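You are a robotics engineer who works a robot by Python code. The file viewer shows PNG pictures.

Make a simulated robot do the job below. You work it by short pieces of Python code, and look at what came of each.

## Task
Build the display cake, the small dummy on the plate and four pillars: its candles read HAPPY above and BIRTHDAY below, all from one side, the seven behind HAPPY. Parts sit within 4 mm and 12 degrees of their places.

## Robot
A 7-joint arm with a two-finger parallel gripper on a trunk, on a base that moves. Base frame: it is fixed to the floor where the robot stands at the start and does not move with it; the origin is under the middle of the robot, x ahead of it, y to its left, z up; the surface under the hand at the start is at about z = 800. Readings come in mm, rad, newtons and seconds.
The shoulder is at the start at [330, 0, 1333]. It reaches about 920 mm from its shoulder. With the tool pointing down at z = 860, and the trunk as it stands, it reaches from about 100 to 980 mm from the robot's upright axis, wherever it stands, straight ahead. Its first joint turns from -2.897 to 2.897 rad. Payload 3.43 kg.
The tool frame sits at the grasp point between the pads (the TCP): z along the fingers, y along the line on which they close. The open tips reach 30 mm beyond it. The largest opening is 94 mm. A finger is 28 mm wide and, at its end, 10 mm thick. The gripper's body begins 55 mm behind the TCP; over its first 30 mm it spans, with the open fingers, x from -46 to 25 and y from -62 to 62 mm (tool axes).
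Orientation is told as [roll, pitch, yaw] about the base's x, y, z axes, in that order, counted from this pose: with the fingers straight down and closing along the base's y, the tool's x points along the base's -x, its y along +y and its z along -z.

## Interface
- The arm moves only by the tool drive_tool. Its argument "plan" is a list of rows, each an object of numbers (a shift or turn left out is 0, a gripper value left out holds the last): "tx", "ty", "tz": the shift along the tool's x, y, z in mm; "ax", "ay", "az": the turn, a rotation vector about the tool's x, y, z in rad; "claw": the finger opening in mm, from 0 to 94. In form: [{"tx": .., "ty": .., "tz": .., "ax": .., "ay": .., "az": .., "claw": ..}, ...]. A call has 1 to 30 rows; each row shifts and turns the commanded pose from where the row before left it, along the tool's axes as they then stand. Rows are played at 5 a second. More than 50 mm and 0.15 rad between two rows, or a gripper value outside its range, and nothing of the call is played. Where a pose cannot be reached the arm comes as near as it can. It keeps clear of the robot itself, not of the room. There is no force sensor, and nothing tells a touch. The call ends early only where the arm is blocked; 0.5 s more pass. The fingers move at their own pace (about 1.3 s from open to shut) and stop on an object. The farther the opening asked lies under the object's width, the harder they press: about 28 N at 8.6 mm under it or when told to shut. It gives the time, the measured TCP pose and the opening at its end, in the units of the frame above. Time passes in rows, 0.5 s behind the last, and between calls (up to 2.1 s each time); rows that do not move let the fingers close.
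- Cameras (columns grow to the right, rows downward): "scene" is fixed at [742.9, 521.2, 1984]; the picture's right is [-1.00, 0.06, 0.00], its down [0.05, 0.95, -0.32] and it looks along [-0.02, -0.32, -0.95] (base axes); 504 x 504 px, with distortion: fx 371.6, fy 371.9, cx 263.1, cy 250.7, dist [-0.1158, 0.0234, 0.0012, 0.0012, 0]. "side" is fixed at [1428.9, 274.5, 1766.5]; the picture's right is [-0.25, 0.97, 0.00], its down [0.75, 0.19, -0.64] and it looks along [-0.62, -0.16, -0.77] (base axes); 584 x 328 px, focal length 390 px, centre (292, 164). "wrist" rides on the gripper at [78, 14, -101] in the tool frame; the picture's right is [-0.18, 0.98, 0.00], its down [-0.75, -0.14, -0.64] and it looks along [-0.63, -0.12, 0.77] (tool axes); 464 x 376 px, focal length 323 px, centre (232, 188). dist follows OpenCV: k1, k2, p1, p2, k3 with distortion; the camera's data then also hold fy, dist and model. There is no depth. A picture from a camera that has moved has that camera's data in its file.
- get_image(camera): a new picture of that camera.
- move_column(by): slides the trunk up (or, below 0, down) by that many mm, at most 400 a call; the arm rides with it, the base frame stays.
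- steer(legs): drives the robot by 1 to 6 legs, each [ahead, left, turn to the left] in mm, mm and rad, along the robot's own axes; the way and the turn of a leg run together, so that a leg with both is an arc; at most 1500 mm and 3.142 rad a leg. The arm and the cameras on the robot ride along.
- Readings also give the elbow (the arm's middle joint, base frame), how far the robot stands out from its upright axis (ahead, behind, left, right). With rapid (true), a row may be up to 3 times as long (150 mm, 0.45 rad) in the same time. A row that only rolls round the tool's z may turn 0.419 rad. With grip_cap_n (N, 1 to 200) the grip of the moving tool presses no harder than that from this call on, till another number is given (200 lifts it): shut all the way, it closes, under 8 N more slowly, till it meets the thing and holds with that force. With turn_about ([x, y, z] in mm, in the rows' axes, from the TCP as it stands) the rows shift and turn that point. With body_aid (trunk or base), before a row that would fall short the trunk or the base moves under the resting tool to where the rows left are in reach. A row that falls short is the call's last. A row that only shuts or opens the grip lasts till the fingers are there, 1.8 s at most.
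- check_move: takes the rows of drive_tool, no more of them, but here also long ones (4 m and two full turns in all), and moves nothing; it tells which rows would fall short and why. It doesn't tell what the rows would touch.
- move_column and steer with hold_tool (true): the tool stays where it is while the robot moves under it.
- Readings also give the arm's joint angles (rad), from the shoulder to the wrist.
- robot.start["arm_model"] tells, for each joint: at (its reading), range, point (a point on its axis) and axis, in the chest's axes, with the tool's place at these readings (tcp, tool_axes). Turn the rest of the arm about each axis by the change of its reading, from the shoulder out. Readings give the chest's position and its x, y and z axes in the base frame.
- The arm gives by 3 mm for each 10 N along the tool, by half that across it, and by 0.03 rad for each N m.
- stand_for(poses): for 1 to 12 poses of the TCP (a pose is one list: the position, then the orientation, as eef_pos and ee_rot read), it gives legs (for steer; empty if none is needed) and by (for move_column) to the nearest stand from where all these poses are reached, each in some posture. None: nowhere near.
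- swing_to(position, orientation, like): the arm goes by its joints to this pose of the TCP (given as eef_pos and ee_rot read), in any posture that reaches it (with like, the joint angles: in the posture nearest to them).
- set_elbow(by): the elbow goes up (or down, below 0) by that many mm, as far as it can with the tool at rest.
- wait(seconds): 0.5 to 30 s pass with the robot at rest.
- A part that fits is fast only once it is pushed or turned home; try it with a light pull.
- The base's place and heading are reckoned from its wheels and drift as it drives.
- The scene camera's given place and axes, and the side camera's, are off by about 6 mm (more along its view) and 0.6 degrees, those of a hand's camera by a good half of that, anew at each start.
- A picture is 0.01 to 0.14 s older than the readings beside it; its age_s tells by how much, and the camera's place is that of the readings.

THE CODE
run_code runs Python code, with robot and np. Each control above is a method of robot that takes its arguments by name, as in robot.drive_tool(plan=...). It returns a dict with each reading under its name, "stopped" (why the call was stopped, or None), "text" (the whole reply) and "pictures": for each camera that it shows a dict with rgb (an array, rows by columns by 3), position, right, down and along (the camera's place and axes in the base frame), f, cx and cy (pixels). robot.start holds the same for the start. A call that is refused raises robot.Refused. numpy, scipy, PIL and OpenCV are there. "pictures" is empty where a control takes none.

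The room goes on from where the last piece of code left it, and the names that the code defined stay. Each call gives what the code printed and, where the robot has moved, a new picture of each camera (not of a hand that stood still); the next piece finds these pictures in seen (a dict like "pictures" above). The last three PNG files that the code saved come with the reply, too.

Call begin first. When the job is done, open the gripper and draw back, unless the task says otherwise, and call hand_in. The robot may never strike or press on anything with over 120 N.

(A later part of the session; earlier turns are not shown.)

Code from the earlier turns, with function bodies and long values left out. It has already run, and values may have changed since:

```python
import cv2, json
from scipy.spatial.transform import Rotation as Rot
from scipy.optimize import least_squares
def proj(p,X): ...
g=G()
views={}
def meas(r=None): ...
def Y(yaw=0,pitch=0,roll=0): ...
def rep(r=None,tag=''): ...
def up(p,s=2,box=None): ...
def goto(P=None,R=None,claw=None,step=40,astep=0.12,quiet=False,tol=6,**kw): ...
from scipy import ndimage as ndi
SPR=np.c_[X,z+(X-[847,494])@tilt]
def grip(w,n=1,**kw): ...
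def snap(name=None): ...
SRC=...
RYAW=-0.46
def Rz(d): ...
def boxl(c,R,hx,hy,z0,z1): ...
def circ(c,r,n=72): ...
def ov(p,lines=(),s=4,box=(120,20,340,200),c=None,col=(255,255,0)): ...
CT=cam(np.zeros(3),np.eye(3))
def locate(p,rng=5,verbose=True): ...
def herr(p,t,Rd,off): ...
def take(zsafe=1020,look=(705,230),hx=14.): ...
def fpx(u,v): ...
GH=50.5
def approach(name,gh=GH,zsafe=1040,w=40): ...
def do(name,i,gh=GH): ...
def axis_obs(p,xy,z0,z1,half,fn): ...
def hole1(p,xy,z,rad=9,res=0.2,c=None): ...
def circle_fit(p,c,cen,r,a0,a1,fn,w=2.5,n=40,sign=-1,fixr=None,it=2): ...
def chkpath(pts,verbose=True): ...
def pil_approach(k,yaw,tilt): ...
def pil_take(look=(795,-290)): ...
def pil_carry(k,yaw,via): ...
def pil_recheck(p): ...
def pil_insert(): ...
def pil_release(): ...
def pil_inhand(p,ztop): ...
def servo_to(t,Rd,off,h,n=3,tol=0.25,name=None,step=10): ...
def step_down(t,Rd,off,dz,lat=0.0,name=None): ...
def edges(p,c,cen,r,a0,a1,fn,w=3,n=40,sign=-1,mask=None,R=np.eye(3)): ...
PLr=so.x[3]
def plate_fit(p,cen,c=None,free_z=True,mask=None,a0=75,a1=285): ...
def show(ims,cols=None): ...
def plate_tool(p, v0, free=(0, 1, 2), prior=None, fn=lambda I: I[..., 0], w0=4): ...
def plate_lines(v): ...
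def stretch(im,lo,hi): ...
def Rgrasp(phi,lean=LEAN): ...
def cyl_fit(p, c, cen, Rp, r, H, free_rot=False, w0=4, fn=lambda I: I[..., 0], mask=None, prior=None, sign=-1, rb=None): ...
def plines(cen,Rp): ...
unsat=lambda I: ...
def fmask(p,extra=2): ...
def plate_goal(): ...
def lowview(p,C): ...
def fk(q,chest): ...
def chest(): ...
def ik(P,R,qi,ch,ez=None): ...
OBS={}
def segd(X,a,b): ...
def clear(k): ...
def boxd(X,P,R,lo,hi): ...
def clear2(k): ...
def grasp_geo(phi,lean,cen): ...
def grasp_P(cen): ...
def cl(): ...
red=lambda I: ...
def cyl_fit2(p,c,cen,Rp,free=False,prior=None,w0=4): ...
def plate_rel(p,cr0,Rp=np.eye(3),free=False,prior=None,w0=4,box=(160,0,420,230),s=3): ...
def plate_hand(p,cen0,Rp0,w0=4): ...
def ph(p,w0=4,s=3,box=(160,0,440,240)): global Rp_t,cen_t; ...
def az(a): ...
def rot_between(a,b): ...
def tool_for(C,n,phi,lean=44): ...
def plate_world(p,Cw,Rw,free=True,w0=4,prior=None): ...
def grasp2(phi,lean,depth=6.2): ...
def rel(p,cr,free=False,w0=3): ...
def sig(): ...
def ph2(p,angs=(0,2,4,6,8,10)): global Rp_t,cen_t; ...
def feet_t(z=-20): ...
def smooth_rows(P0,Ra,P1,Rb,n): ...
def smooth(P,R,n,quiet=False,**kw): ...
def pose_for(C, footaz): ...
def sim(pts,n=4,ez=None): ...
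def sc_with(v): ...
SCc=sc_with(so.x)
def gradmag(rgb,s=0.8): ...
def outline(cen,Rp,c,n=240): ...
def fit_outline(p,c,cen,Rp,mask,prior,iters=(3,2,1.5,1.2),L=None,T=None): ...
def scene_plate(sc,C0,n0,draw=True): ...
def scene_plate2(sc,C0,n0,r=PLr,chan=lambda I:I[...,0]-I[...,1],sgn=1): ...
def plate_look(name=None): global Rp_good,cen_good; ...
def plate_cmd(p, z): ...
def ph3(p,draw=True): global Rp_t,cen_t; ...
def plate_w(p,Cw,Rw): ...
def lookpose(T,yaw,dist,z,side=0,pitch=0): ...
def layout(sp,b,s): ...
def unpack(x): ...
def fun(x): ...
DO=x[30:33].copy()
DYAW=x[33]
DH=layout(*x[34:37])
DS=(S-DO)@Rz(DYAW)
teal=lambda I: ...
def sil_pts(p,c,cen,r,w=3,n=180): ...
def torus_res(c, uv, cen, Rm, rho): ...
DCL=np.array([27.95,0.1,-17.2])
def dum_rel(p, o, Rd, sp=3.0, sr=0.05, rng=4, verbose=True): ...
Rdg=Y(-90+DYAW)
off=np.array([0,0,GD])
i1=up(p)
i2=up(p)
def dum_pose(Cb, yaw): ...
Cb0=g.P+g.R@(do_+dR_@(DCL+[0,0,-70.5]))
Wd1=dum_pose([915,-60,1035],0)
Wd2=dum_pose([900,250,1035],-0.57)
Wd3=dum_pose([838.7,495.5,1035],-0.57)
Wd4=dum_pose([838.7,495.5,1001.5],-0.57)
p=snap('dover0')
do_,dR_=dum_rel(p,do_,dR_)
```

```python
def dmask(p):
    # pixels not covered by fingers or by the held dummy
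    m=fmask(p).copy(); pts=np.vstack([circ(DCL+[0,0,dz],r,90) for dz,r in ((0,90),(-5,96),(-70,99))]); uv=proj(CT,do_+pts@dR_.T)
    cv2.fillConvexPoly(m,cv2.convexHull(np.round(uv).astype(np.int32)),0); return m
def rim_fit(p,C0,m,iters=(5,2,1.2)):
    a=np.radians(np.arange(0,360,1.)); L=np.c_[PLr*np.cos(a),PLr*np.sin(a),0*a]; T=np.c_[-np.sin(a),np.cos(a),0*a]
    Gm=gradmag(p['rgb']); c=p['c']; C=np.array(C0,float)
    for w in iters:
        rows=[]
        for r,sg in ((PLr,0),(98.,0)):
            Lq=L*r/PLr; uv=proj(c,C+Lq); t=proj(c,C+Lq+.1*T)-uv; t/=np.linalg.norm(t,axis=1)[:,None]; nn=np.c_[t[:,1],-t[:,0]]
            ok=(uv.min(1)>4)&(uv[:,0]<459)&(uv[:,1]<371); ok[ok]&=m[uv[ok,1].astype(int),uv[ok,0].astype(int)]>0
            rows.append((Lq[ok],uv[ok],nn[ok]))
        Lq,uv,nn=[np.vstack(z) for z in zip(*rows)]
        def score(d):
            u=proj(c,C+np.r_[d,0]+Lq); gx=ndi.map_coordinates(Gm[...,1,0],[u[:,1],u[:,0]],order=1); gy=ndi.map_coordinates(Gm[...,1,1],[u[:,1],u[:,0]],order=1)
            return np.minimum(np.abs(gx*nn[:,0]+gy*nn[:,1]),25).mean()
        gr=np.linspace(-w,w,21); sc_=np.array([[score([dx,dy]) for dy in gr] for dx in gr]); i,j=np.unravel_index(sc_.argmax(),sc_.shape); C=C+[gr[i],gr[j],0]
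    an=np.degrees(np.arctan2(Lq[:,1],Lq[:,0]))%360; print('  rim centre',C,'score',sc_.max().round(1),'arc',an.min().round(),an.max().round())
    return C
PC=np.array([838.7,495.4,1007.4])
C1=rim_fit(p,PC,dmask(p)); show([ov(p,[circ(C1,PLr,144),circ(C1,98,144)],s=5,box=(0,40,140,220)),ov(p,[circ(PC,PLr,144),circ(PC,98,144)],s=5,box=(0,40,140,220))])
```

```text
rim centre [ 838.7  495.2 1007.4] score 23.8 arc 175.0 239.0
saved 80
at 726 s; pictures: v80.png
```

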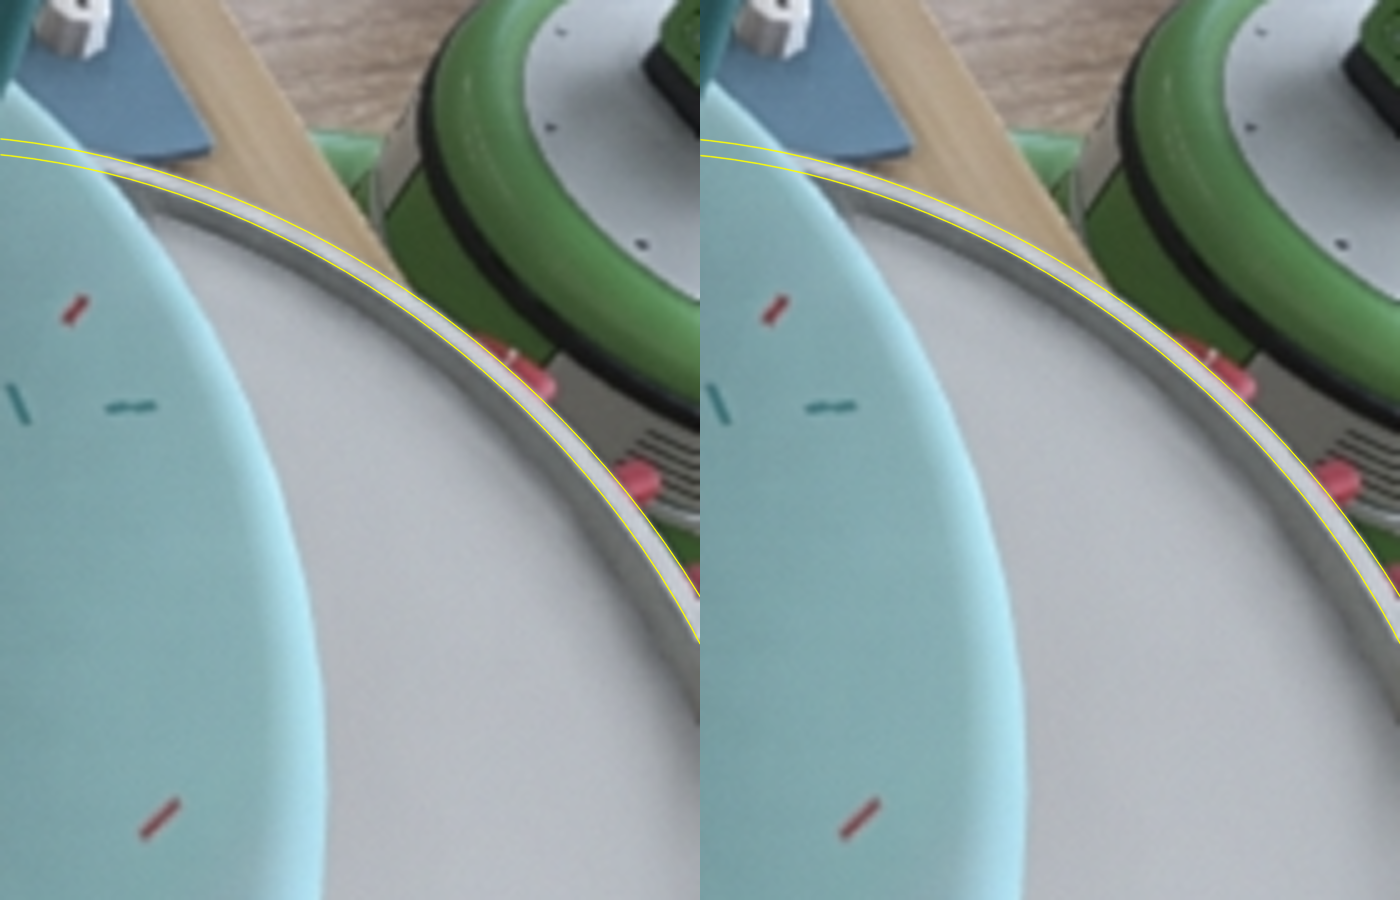

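```python
smooth(*dum_pose([838.9,495.2,1028],-0.57),8); smooth(*dum_pose([838.9,495.2,1013.5],-0.57),4); cl()
p=snap('dover1'); do_,dR_=dum_rel.__call__(p,do_,dR_) if False else (do_,dR_)
Cb=p['Pe']+p['Re']@(do_+dR_@(DCL+[0,0,-70.5])); print('bottom centre',Cb,'tilt',np.degrees((p['Re']@dR_)[:2,2]))
sd_=robot.get_image(camera='side')['pictures']['side']; sc=robot.get_image(camera='scene')['pictures']['scene']
def crop(pic,box,s): return cv2.resize(pic['rgb'][box[1]:box[3],box[0]:box[2]],None,fx=s,fy=s,interpolation=cv2.INTER_CUBIC)
show([crop(sd_,(385,130,520,265),7),crop(sc,(160,300,295,435),7)])
```

```text
t 728.2 pos [ 809.9  496.  1130.5] rpy [  0.11  -0.23 -90.64] w 17.8 err [-0.96  0.53 -0.13] [ 0.01 -0.05 -0.02] q [-1.65  1.39  1.55  1.51 -1.39 -1.58  1.72] elb [482.2, 478.0, 1340.0] 
 t 729.3 pos [ 810.1  495.4 1116.1] rpy [  0.    -0.11 -90.7 ] w 17.8 err [-0.76 -0.07 -0.03] [ 0.12  0.07 -0.08] q [-1.65  1.37  1.58  1.5  -1.38 -1.55  1.73] elb [480.9, 477.2, 1335.9] 
  clear {'fore:plate': 259, 'elbow:plate': 276, 'wrist:plate': 258, 'neck:plate': 159, 'body:plate': 163, 'cam:plate': 183}
bottom centre [ 838.38  495.17 1013.46] tilt [ 0.05 -0.09]
saved 81
at 729 s; pictures: scene, wrist, side, v81.png
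```

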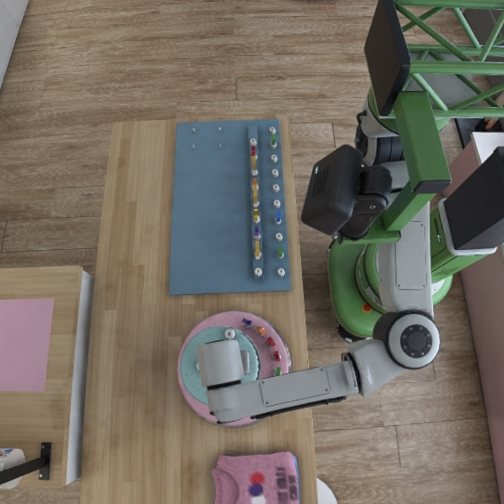

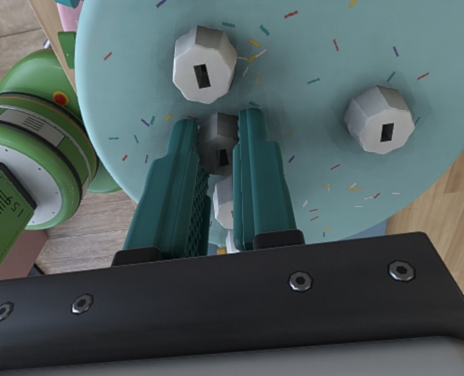

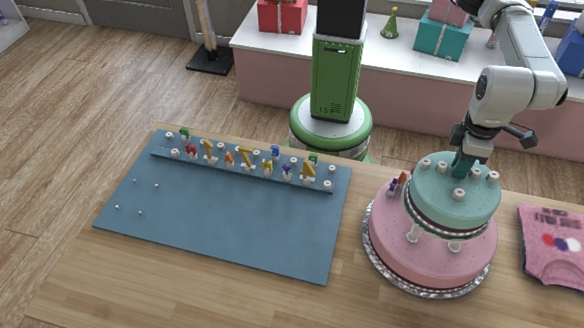

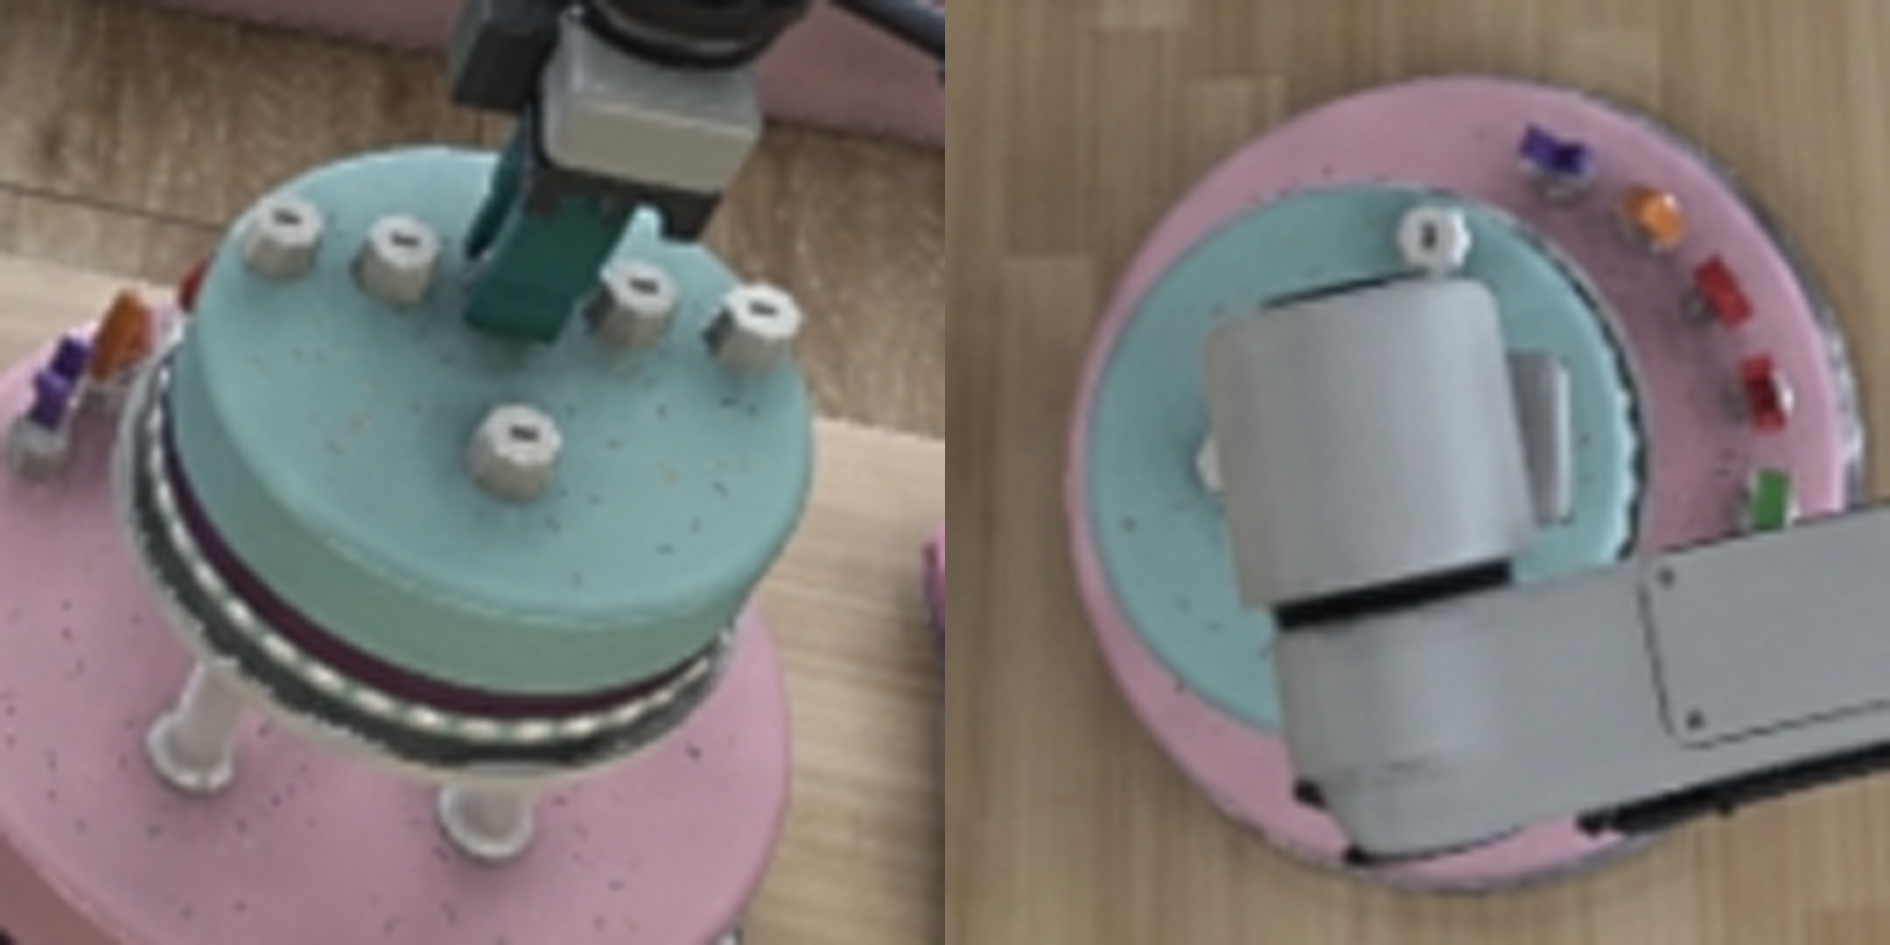

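```python
g.surf='teal'
Hw=p['Pe']+(do_+DH@dR_.T)@p['Re'].T
u=proj(SCc,Hw[0])[0]; G=sc['rgb'][...,1].astype(float)
for it in range(3):
    yy,xx=np.mgrid[int(u[1])-5:int(u[1])+7,int(u[0])-5:int(u[0])+7]; rr=np.hypot(xx-u[0],yy-u[1]); bg=np.median(G[yy,xx][(rr>2.4)&(rr<3.4)]); w=np.clip(bg-G[yy,xx],0,None)*(rr<2.6); u=np.array([(w*xx).sum(),(w*yy).sum()])/w.sum()
s_=least_squares(lambda d:proj(SCc,Hw[0]+np.r_[d,0])[0]-u,[0,0]); print('end slot seen from above, off by',s_.x)
if np.abs(s_.x).max()<2:
    goto(g.P+np.r_[0.3-0.4*s_.x[0],-0.4*s_.x[1],-5],step=2)
    for dz in (2.5,2,1.5,1,1):
        goto(g.P+[0,0,-dz],step=1,quiet=True); p=snap(); do2,dR2=dum_rel(p,do_,dR_,verbose=False)
        print('cmd bottom',(g.P+g.R@(do_+dR_@(DCL+[0,0,-70.5]))).round(2),'meas-cmd',(meas()[0]-g.P).round(2),'rot',np.degrees(Rot.from_matrix(meas()[1]@g.R.T).as_rotvec()).round(2),'in hand',(do2-do_).round(2),np.degrees(Rot.from_matrix(dR2@dR_.T).as_rotvec()).round(2))
        if np.linalg.norm(Rot.from_matrix(dR2@dR_.T).as_rotvec())>0.01 or (meas()[0]-g.P)[2]>2.5: break
sd_=robot.get_image(camera='side')['pictures']['side']; show([crop(sd_,(385,130,520,265),7)])
```

```text
end slot seen from above, off by [0.04 1.55]
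 t 730.2 pos [ 811.1  494.8 1111.8] rpy [  0.    -0.11 -90.7 ] w 17.8 err [-0.04 -0.05  0.67] [ 0.12  0.07 -0.08] q [-1.65  1.37  1.58  1.5  -1.37 -1.54  1.73] elb [478.7, 476.9, 1330.7] 
cmd bottom [ 839.19  494.58 1006.  ] meas-cmd [-1.04 -0.45 -0.73] rot [ 0.12  0.07 -0.08] in hand [-0.01 -0.02  0.  ] [-0.04  0.03 -0.02]
cmd bottom [ 839.19  494.58 1004.  ] meas-cmd [-1.24  0.35 -0.23] rot [ 0.12  0.07 -0.08] in hand [-0.02 -0.04  0.  ] [-0.06  0.04 -0.02]
cmd bottom [ 839.19  494.58 1002.5 ] meas-cmd [-0.84 -0.55 -0.33] rot [ 0.12  0.07 -0.08] in hand [-0.   -0.01  0.  ] [-0.02  0.   -0.  ]
cmd bottom [ 839.19  494.58 1001.5 ] meas-cmd [-0.84 -0.25  1.17] rot [ 0.12  0.07 -0.08] in hand [-0.   -0.01  0.01] [-0.01 -0.01  0.01]
cmd bottom [ 839.19  494.58 1000.5 ] meas-cmd [-0.74 -0.05  1.67] rot [ 0.12  0.07 -0.08] in hand [ 0.   -0.01 -0.01] [-0.02  0.02 -0.  ]
saved 82
at 734 s; pictures: scene, wrist, side, v82.png
```

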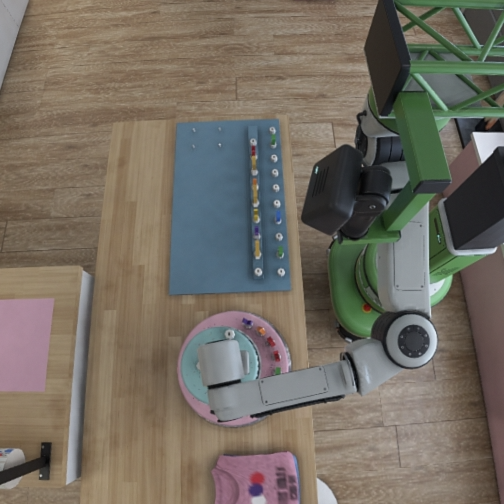

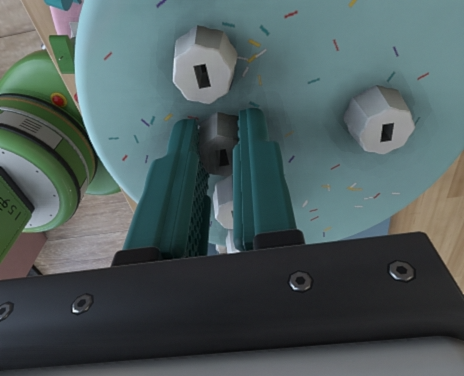

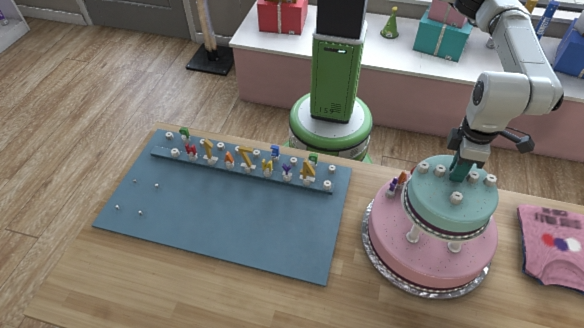

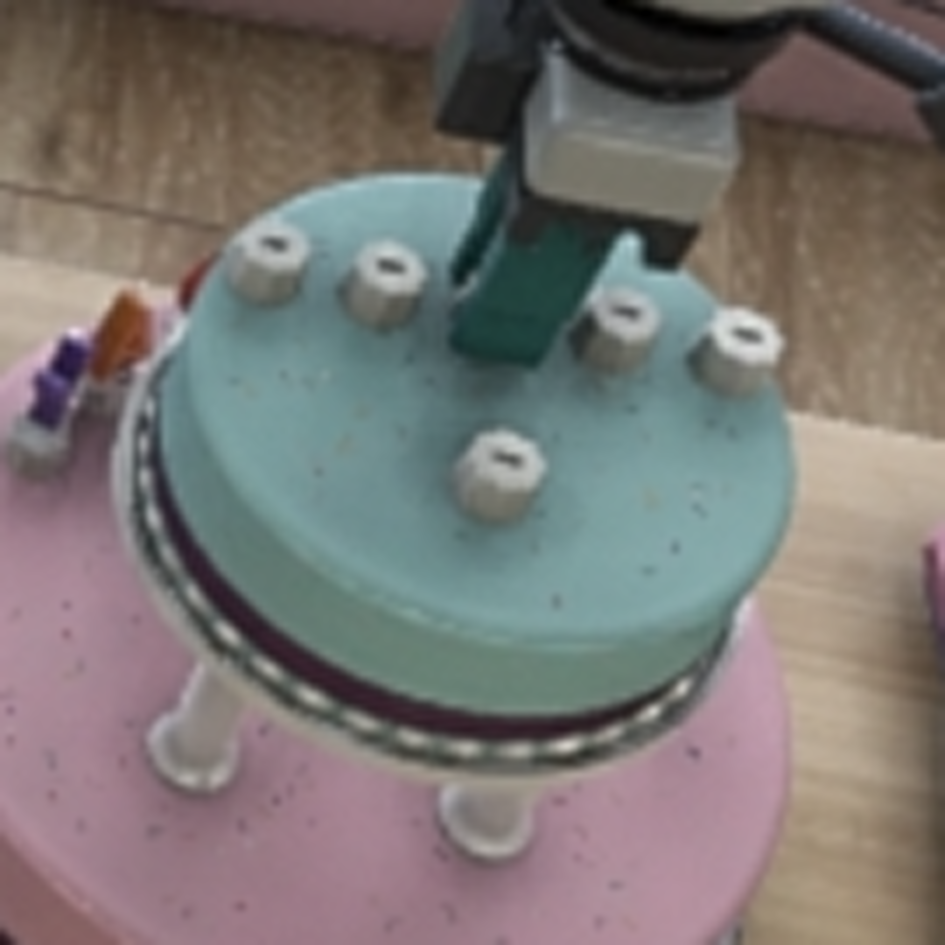

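```python
goto(g.P+[0,0,1.2],step=1,quiet=True); grip(40,2); p=snap('drel'); do2,dR2=dum_rel(p,do_,dR_)
def dum_world(p,o,Rd):
    o_t,R_t=dum_rel(p,p['Re'].T@(o-p['Pe']),p['Re'].T@Rd,sp=2.,sr=0.02,verbose=False); o=p['Pe']+p['Re']@o_t; Rd=p['Re']@R_t
    print('  dummy origin',o,'centre',o+Rd@DCL,'yaw',np.degrees(np.arctan2(Rd[1,0],Rd[0,0])).round(2),'tilt',np.degrees(Rd[:2,2])); return o,Rd
DO2,DR2=dum_world(p,p['Pe']+p['Re']@do2,p['Re']@dR2); res=[(DO2,DR2)]
goto(g.P+[0,0,35],step=10,quiet=True); p=snap('drel2'); res.append(dum_world(p,DO2,DR2))
goto(g.P+[0,30,40],claw=80); cl(); p=snap('drel3'); res.append(dum_world(p,DO2,DR2))
show([up(views['drel']),up(p)])
```

```text
grip 40 -> 39.9 [] None
  dummy in hand [-0.02  0.26 15.76] rot [ 0.1   0.11 -0.06] n 15 / 19 px 0.05 sd [0.04 0.05 0.07] [0.09 0.1  0.04]
  dummy origin [ 810.98  495.02 1088.91] centre [ 838.9   494.78 1071.66] yaw -0.64 tilt [0.1  0.08]
  dummy origin [ 810.89  494.92 1088.6 ] centre [ 838.82  494.66 1071.36] yaw -0.65 tilt [0.08 0.15]
 t 737.5 pos [ 811.6  525.8 1180.3] rpy [  0.11  -0.29 -90.7 ] w 79.8 err [0.46 0.95 0.97] [-0.05 -0.05 -0.08] q [-1.64  1.48  1.5   1.42 -1.47 -1.62  1.8 ] elb [484.1, 482.0, 1372.0] 
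  clear {'fore:plate': 320, 'elbow:plate': 319, 'wrist:plate': 322, 'neck:plate': 222, 'body:plate': 227, 'cam:plate': 247}
  dummy origin [ 810.85  494.75 1088.38] centre [ 838.79  494.54 1071.16] yaw -0.61 tilt [0.03 0.05]
saved 83
at 738 s; pictures: scene, wrist, side, v83.png
```

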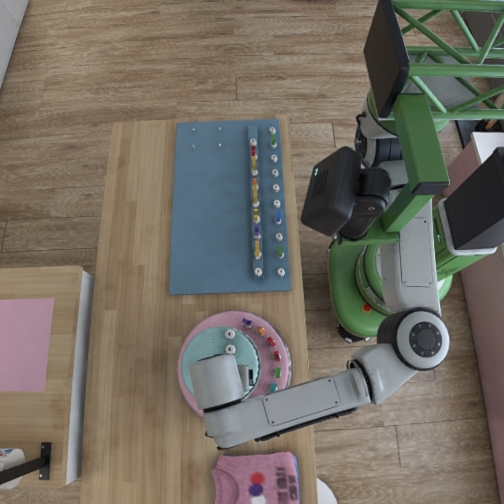

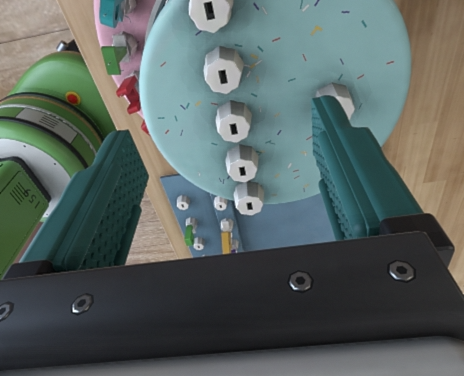

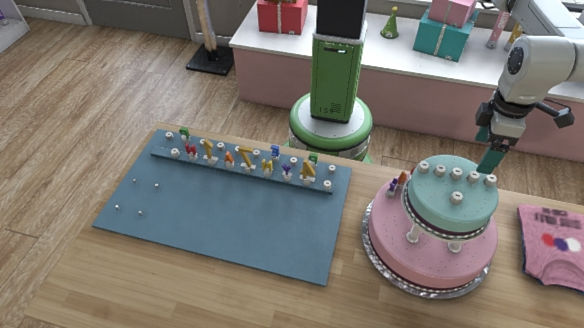

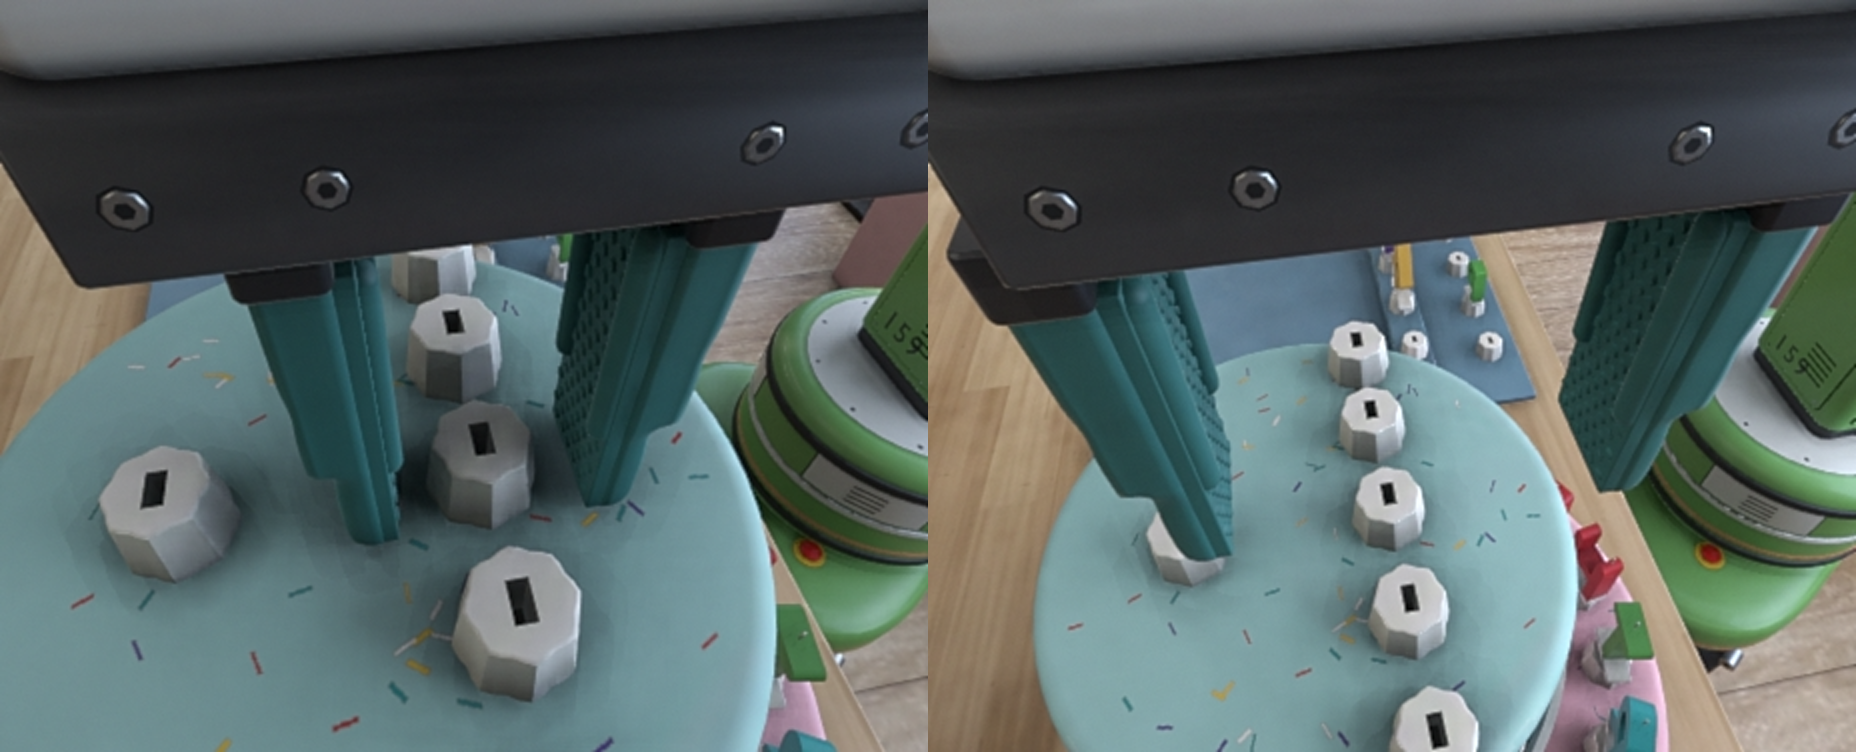

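```python
DO2=np.mean([r[0] for r in res],0); DYAW2=-0.63; DSW2=DO2+DS@Rz(DYAW2).T; DHW=DO2+DH@Rz(DYAW2).T; DC2=DO2+Rz(DYAW2)@DCL; print(DHW,DC2)
g.map=DSW2; g.surf='teal'
OBS.pop('dummy'); OBS['top']=[DC2+r*az(a) for a in range(0,360,10) for r in (50,93)]+[h for h in DHW]
V1=(np.array([835,590,1190.]),Y(-90)); V2=(np.array([745,495,1190.]),Y(-10))
r=chkpath([V1,V2]); sim([V1,V2],n=2)
```

```text
[[ 810.12  422.75 1088.63]
 [ 810.51  458.83 1088.63]
 [ 810.91  494.9  1088.63]
 [ 811.31  530.97 1088.63]
 [ 811.7   567.04 1088.63]
 [ 878.99  494.18 1088.63]] [ 838.86  494.69 1071.43]
4 every row is in reach
[-1.58  1.49  1.5   1.27 -1.47 -1.62  1.89] 0.0 [ 502.  482. 1377.] [ 823.  558. 1390.] {'fore:top': 250, 'elbow:top': 267, 'wrist:top': 246, 'neck:top': 147, 'body:top': 151, 'cam:top': 176}
[-1.52  1.51  1.49  1.11 -1.48 -1.62  1.99] 0.0 [ 524.  480. 1384.] [ 835.  590. 1395.] {'fore:top': 259, 'elbow:top': 267, 'wrist:top': 253, 'neck:top': 154, 'body:top': 156, 'cam:top': 192}
[-1.68  1.48  1.48  1.42 -1.47 -1.65  1.14] 0.0 [ 466.  483. 1373.] [ 790.  543. 1395.] {'fore:top': 256, 'elbow:top': 282, 'wrist:top': 252, 'neck:top': 153, 'body:top': 156, 'cam:top': 182}
[-1.81  1.44  1.47  1.69 -1.45 -1.69  0.31] 0.0 [ 417.  478. 1360.] [ 745.  495. 1395.] {'fore:top': 261, 'elbow:top': 297, 'wrist:top': 258, 'neck:top': 162, 'body:top': 157, 'cam:top': 200}
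at 738 s; pictures: scene, wrist, side
```

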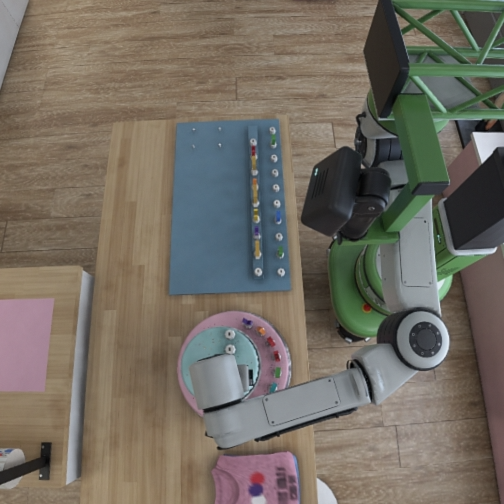

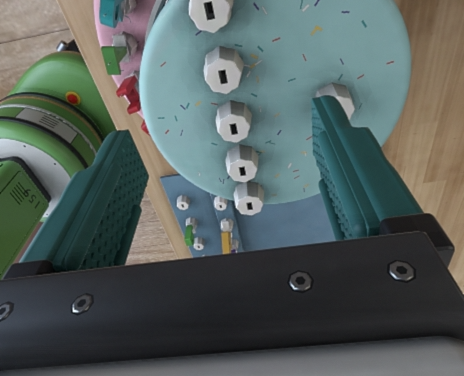

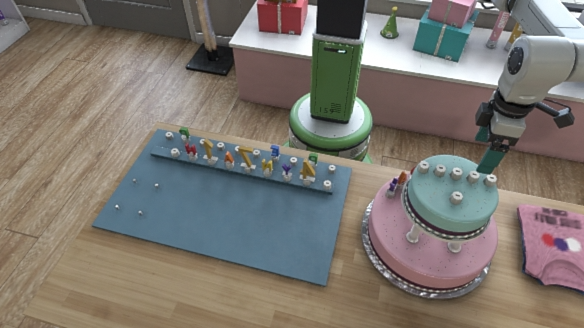

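```python
ims=[]
for nm,V in (('c1',(np.array([830,610,1180.]),Y(-90))),('c2',(np.array([722,495,1180.]),Y(-10)))):
    goto(*V,claw=90); p=snap(nm); locate(p)
    Cp=np.r_[DC2[:2],1007.6]
    ims.append(ov(p,[circ(Cp,PLr,144),circ(Cp,98,144),(circ(Cp-[0,0,10],PLr,144),(0,255,0))],s=3,box=(60,0,420,200)))
show(ims,cols=1)
```

```text
t 738.6 pos [ 830.2  611.5 1180.4] rpy [ -0.06   0.06 -90.24] w 89.7 err [0.2 1.5 0.4] [ 0.06  0.06 -0.24] q [-1.51  1.46  1.41  1.03 -1.39 -1.65  2.08] elb [528.8, 478.1, 1368.0] 
  loc n 20 / 23 P [ 830.77  610.8  1180.32] true-cmd [0.77 0.8  0.32] drot [ 0.06  0.01 -0.16] sd [0.21 0.19 0.29] px 0.07
 t 741.4 pos [ 721.   493.3 1180.4] rpy [  0.17  -0.34 -10.26] w 89.7 err [-1.  -1.7  0.4] [ 0.11 -0.37 -0.26] q [-1.88  1.35  1.42  1.75 -1.38 -1.75  0.34] elb [396.7, 467.7, 1334.1] 
  loc n 17 / 19 P [ 722.09  494.79 1180.21] true-cmd [ 0.09 -0.21  0.21] drot [ 0.09 -0.31 -0.24] sd [0.16 0.2  0.36] px 0.06
saved 84
at 741 s; pictures: scene, wrist, side, v84.png
```

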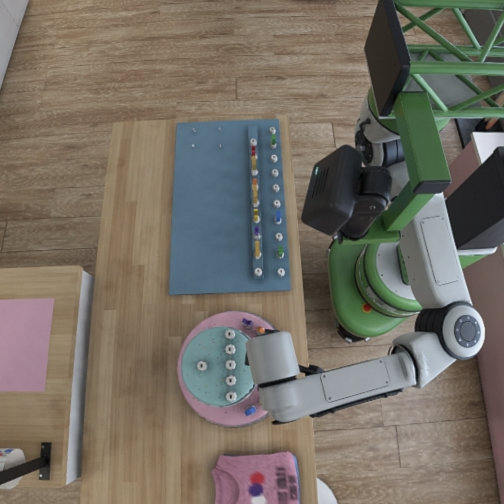

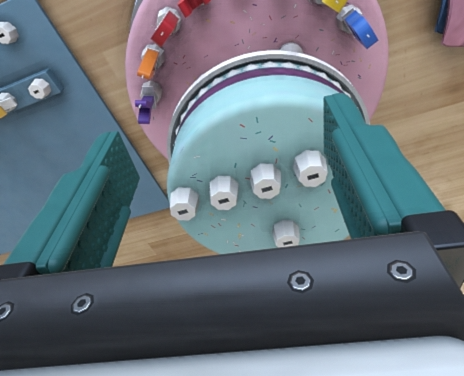

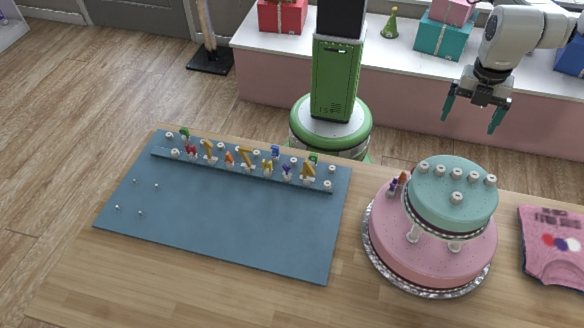

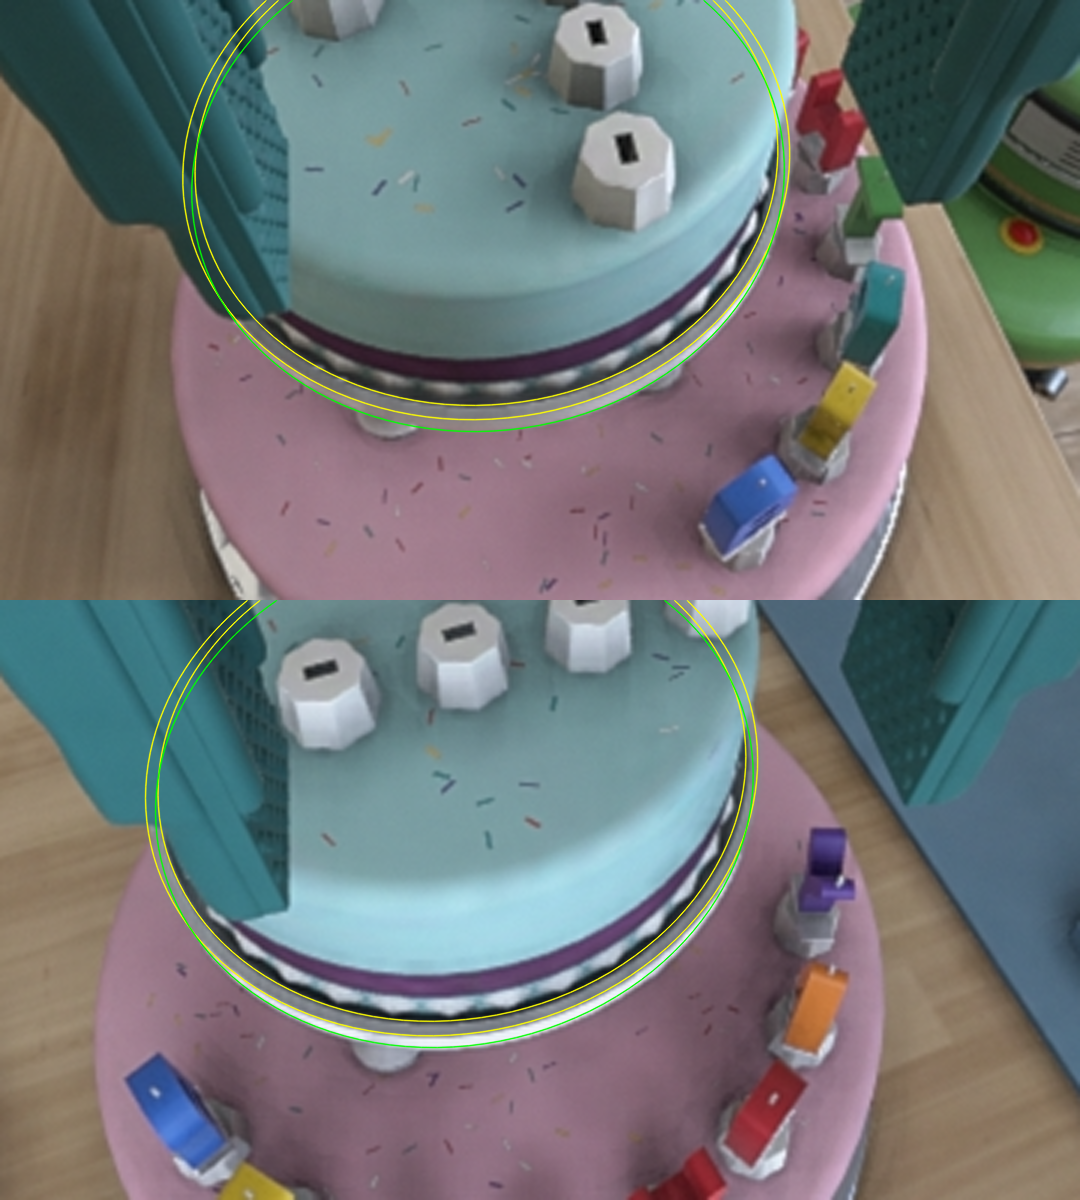

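```python
print(GH,RYAW)
Rr=Y(-90+RYAW); Rt_=Y(-90+DYAW2)
s=SRC['Y2']
pts=[(np.array([790,380,1200.]),Y(-60)),(np.array([820,230,1180.]),Rr),(np.r_[s[:2],1040],Rr),(s+[0,0,GH],Rr),(np.r_[s[:2],1040],Rr),(np.array([840,80,1040.]),Rr),(np.array([830,270,1215.]),Rt_),(np.r_[DHW[0,:2],1215],Rt_),(DHW[0]+[0,0,GH],Rt_)]
r=chkpath(pts); sim(pts,n=1)
```

```text
50.5 -0.46
12 every row is in reach
[-1.65  1.4   1.44  1.89 -1.45 -1.75  0.82] 0.0 [ 480.  479. 1351.] [ 790.  380. 1405.] {'fore:top': 257, 'elbow:top': 252, 'wrist:top': 262, 'neck:top': 167, 'body:top': 166, 'cam:top': 187}
[-1.35  1.38  1.5   2.06 -1.43 -1.73  0.89] 0.0 [ 586.  459. 1339.] [ 820.  230. 1385.] {'fore:top': 228, 'elbow:top': 207, 'wrist:top': 278, 'neck:top': 222, 'body:top': 220, 'cam:top': 188}
[-1.17  1.08  1.86  2.3  -1.02 -1.7   0.42] 0.0 [ 628.  393. 1222.] [ 728.   78. 1245.] {'fore:top': 147, 'elbow:top': 119, 'wrist:4': 263, 'neck:4': 167, 'body:4': 167, 'cam:4': 184}
[-1.22  0.96  2.15  2.01 -0.77 -1.41  0.54] 0.0 [ 600.  374. 1178.] [ 728.   78. 1098.] {'fore:top': 119, 'elbow:top': 94, 'wrist:4': 118, 'neck:4': 35, 'body:4': 35, 'cam:4': 37}
[-1.17  1.09  1.86  2.3  -1.02 -1.69  0.41] 0.0 [ 630.  394. 1226.] [ 728.   78. 1245.] {'fore:top': 147, 'elbow:top': 120, 'wrist:4': 263, 'neck:4': 167, 'body:4': 167, 'cam:4': 184}
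[-1.    1.12  1.7   1.96 -1.11 -1.63  0.61] 0.0 [ 681.  370. 1242.] [ 840.   80. 1245.] {'fore:top': 137, 'elbow:top': 110, 'wrist:4': 278, 'neck:4': 191, 'body:4': 172, 'cam:4': 210}
[-1.39  1.4   1.4   1.98 -1.48 -1.79  1.02] 0.0 [ 573.  465. 1351.] [ 830.  270. 1420.] {'fore:top': 251, 'elbow:top': 228, 'wrist:top': 295, 'neck:top': 225, 'body:top': 222, 'cam:top': 208}
[-1.62  1.42  1.39  1.73 -1.45 -1.77  1.49] 0.0 [ 491.  480. 1360.] [ 810.  423. 1420.] {'fore:top': 269, 'elbow:top': 259, 'wrist:top': 276, 'neck:top': 176, 'body:top': 181, 'cam:top': 201}
[-1.63  1.32  1.5   1.72 -1.33 -1.68  1.52] 0.0 [ 485.  473. 1318.] [ 810.  423. 1344.] {'fore:top': 199, 'elbow:top': 213, 'wrist:top': 200, 'neck:top': 101, 'body:top': 106, 'cam:top': 126}
at 741 s; pictures: scene, wrist, side
```

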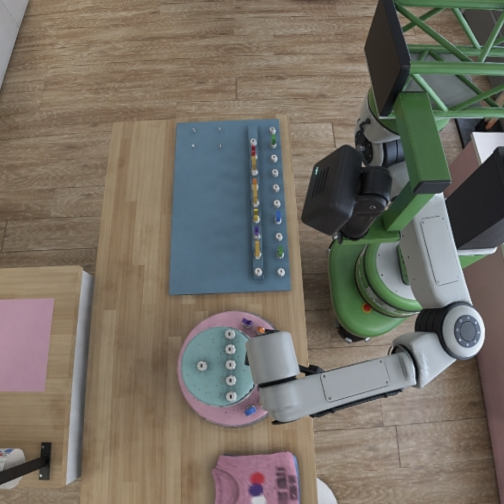

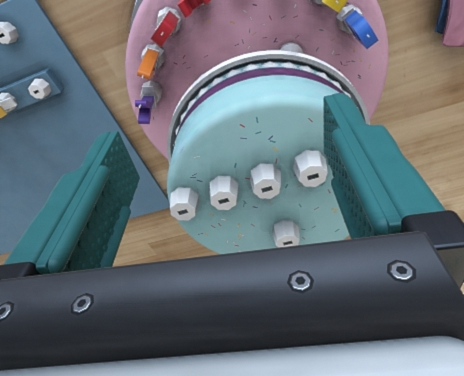

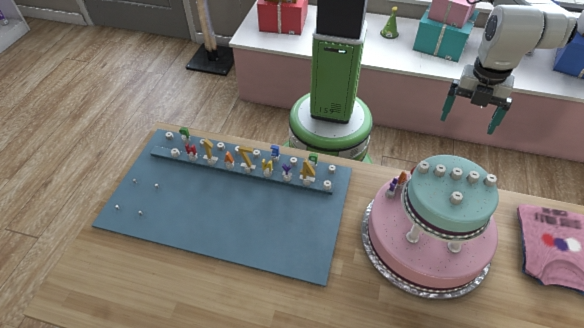

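```python
goto(*pts[0],claw=40,quiet=True); goto(*pts[1],quiet=True); cl()
g.bias=np.array([0.,0.,0.])
goto([770,130,1070],Rr,quiet=True); cl()
im=approach('Y2'); cl(); show([im,up(views['Y2_d'])])
```

```text
clear {'fore:top': 236, 'elbow:top': 217, 'wrist:top': 278, 'neck:top': 222, 'body:top': 219, 'cam:top': 188}
  clear {'fore:top': 161, 'elbow:top': 136, 'wrist:top': 260, 'neck:4': 192, 'body:4': 194, 'cam:top': 186}
  holder off [-2.2  1.3] 0.036 dz -0.7 rpy [  0.     0.06 -90.7 ]
  holder off [ 0.2 -0.3] 0.026 dz 0.07 rpy [  0.     0.06 -90.7 ]
  clear {'fore:top': 116, 'elbow:top': 91, 'wrist:4': 118, 'neck:4': 36, 'body:4': 36, 'cam:4': 37}
saved 85
at 750 s; pictures: scene, wrist, side, v85.png
```

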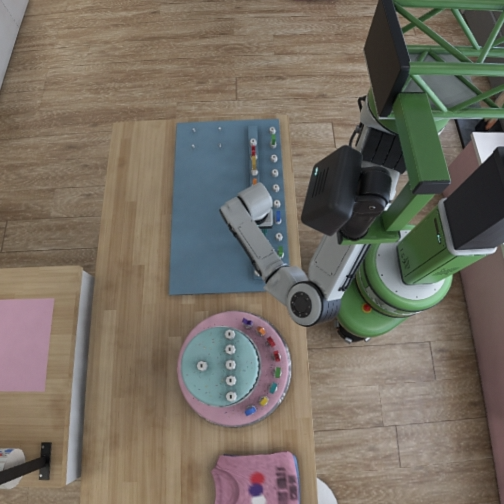

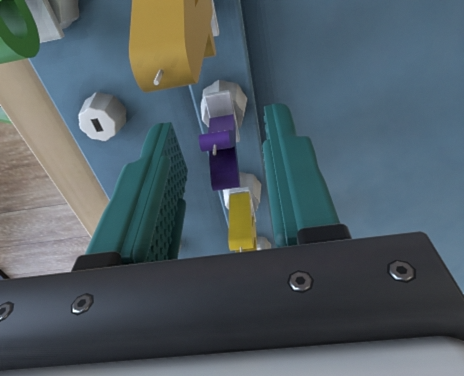

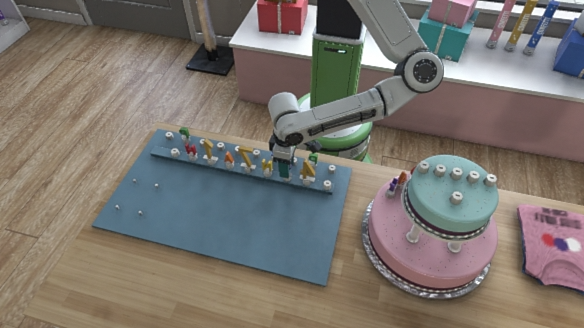

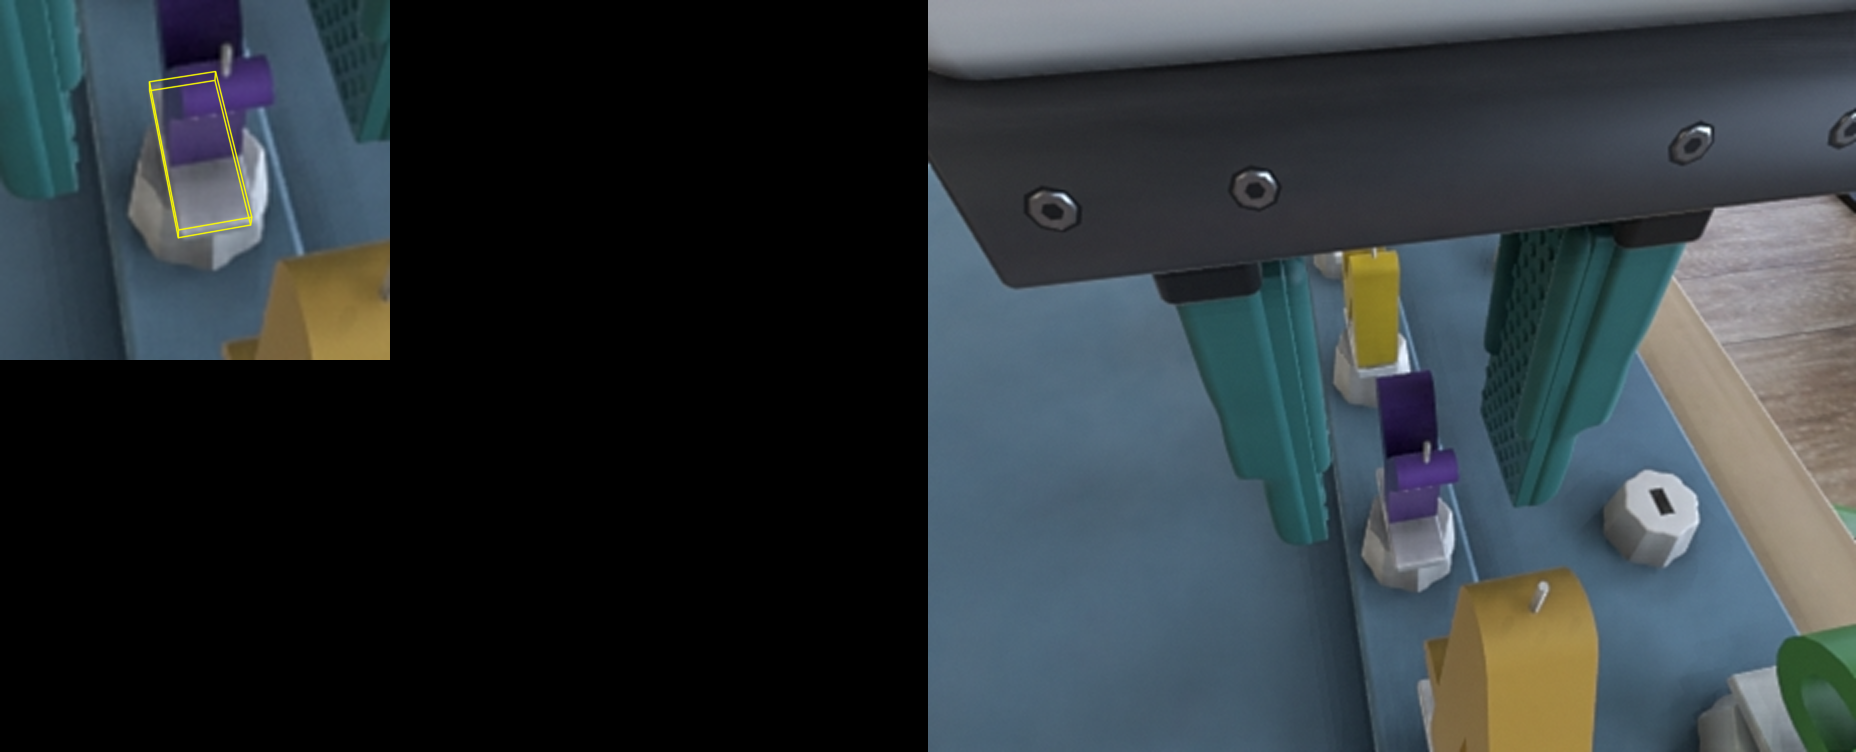

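```python
ims=take(1020,(840,90)); print(g.ok); cl(); show(ims)
```

```text
grip 0 -> 11.6 [] None
  inhand [ 0.25 -0.15 50.73] edges [14.45 14.4  14.45 14.45 14.45] width 12.8 grip 11.5
True
  clear {'fore:top': 130, 'elbow:top': 105, 'wrist:4': 257, 'neck:4': 171, 'body:4': 151, 'cam:4': 192}
saved 86
at 755 s; pictures: scene, wrist, side, v86.png
```

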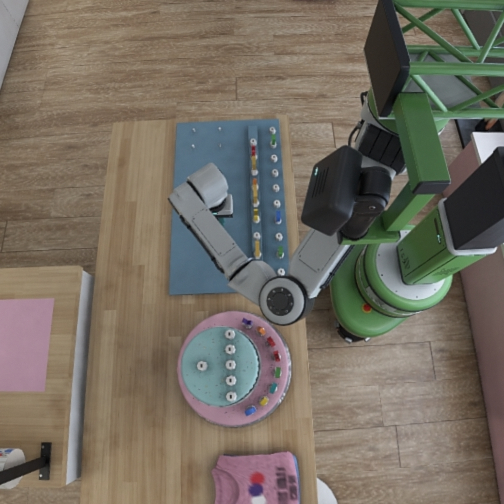

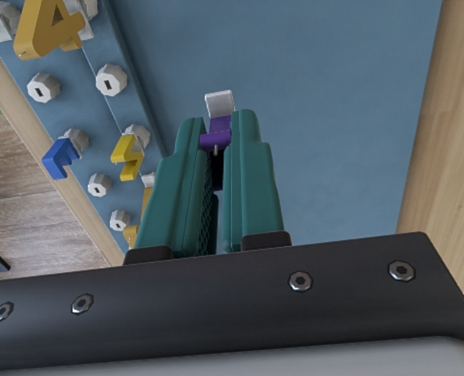

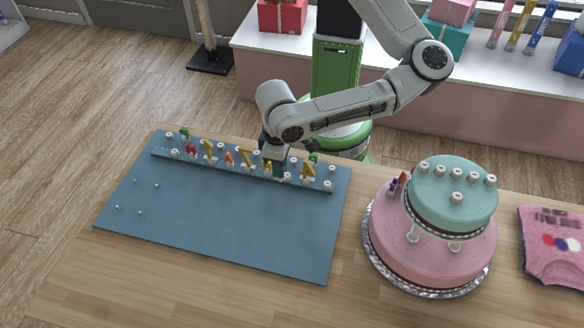

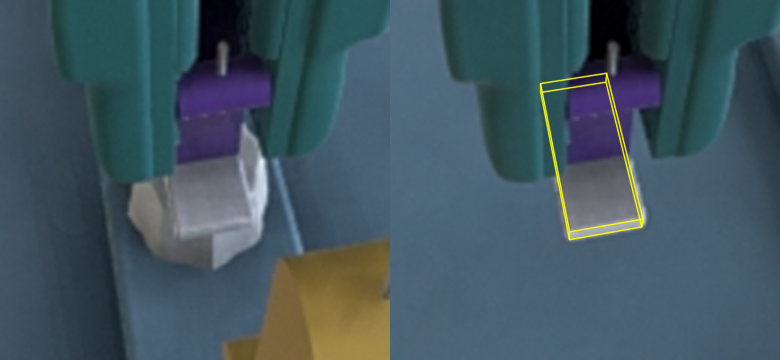

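```python
ZT=1220
def to_top(t,h=50):
    Rd=Y(-90+DYAW2); g.t=t; g.Rd=Rd
    pts=[(np.array([835,200,max(1150,g.P[2])]),Rd),(np.array([830,280,ZT+g.off[2]-50.5]),Rd),(np.r_[t[:2],ZT+g.off[2]-50.5],Rd)]
    r=chkpath(pts,False); assert 'every row is in reach' in r['text'],r['text']
    for P_,R_ in pts: goto(P_,R_,quiet=True)
    goto(t+[0,0,g.off[2]+h],quiet=True,step=25); g.p=snap(); locate(g.p); assert g.p['n']>=6
    im=ov(g.p,boxl(t,Rz(DYAW2),2.1,4.1,0,0)[:1],s=3,box=(160,50,290,170))
    e,er=herr(g.p,t,Rd,g.off); assert np.abs(e[:2]).max()<5
    servo_to(t,Rd,g.off,20,n=3,tol=0.3)
    return [im,ov(g.p,boxl(t,Rz(DYAW2),2.1,4.1,0,0)[:1],s=3,box=(160,50,290,170))]
g.map=DSW2; g.surf='teal'
ims=to_top(DHW[0]); cl(); show(ims+[up(g.p)])
```

```text
loc n 7 / 11 P [ 808.97  422.72 1189.13] true-cmd [-1.15 -0.03 -0.22] drot [ 0.09  0.01 -0.04] sd [0.24 0.26 0.36] px 0.06
  h 20 base-t [ 0.31 -0.9  20.68] rot [ 0.11  0.01 -0.03] n 10 true-cmd [-0.84 -0.94  0.46]
  h 20 base-t [-0.05 -0.18 19.92] rot [ 0.12 -0.01 -0.02] n 10 true-cmd [-1.03 -0.77  0.11]
  clear {'fore:top': 220, 'elbow:top': 235, 'wrist:top': 221, 'neck:top': 121, 'body:top': 126, 'cam:top': 147}
saved 87
at 762 s; pictures: scene, wrist, side
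```

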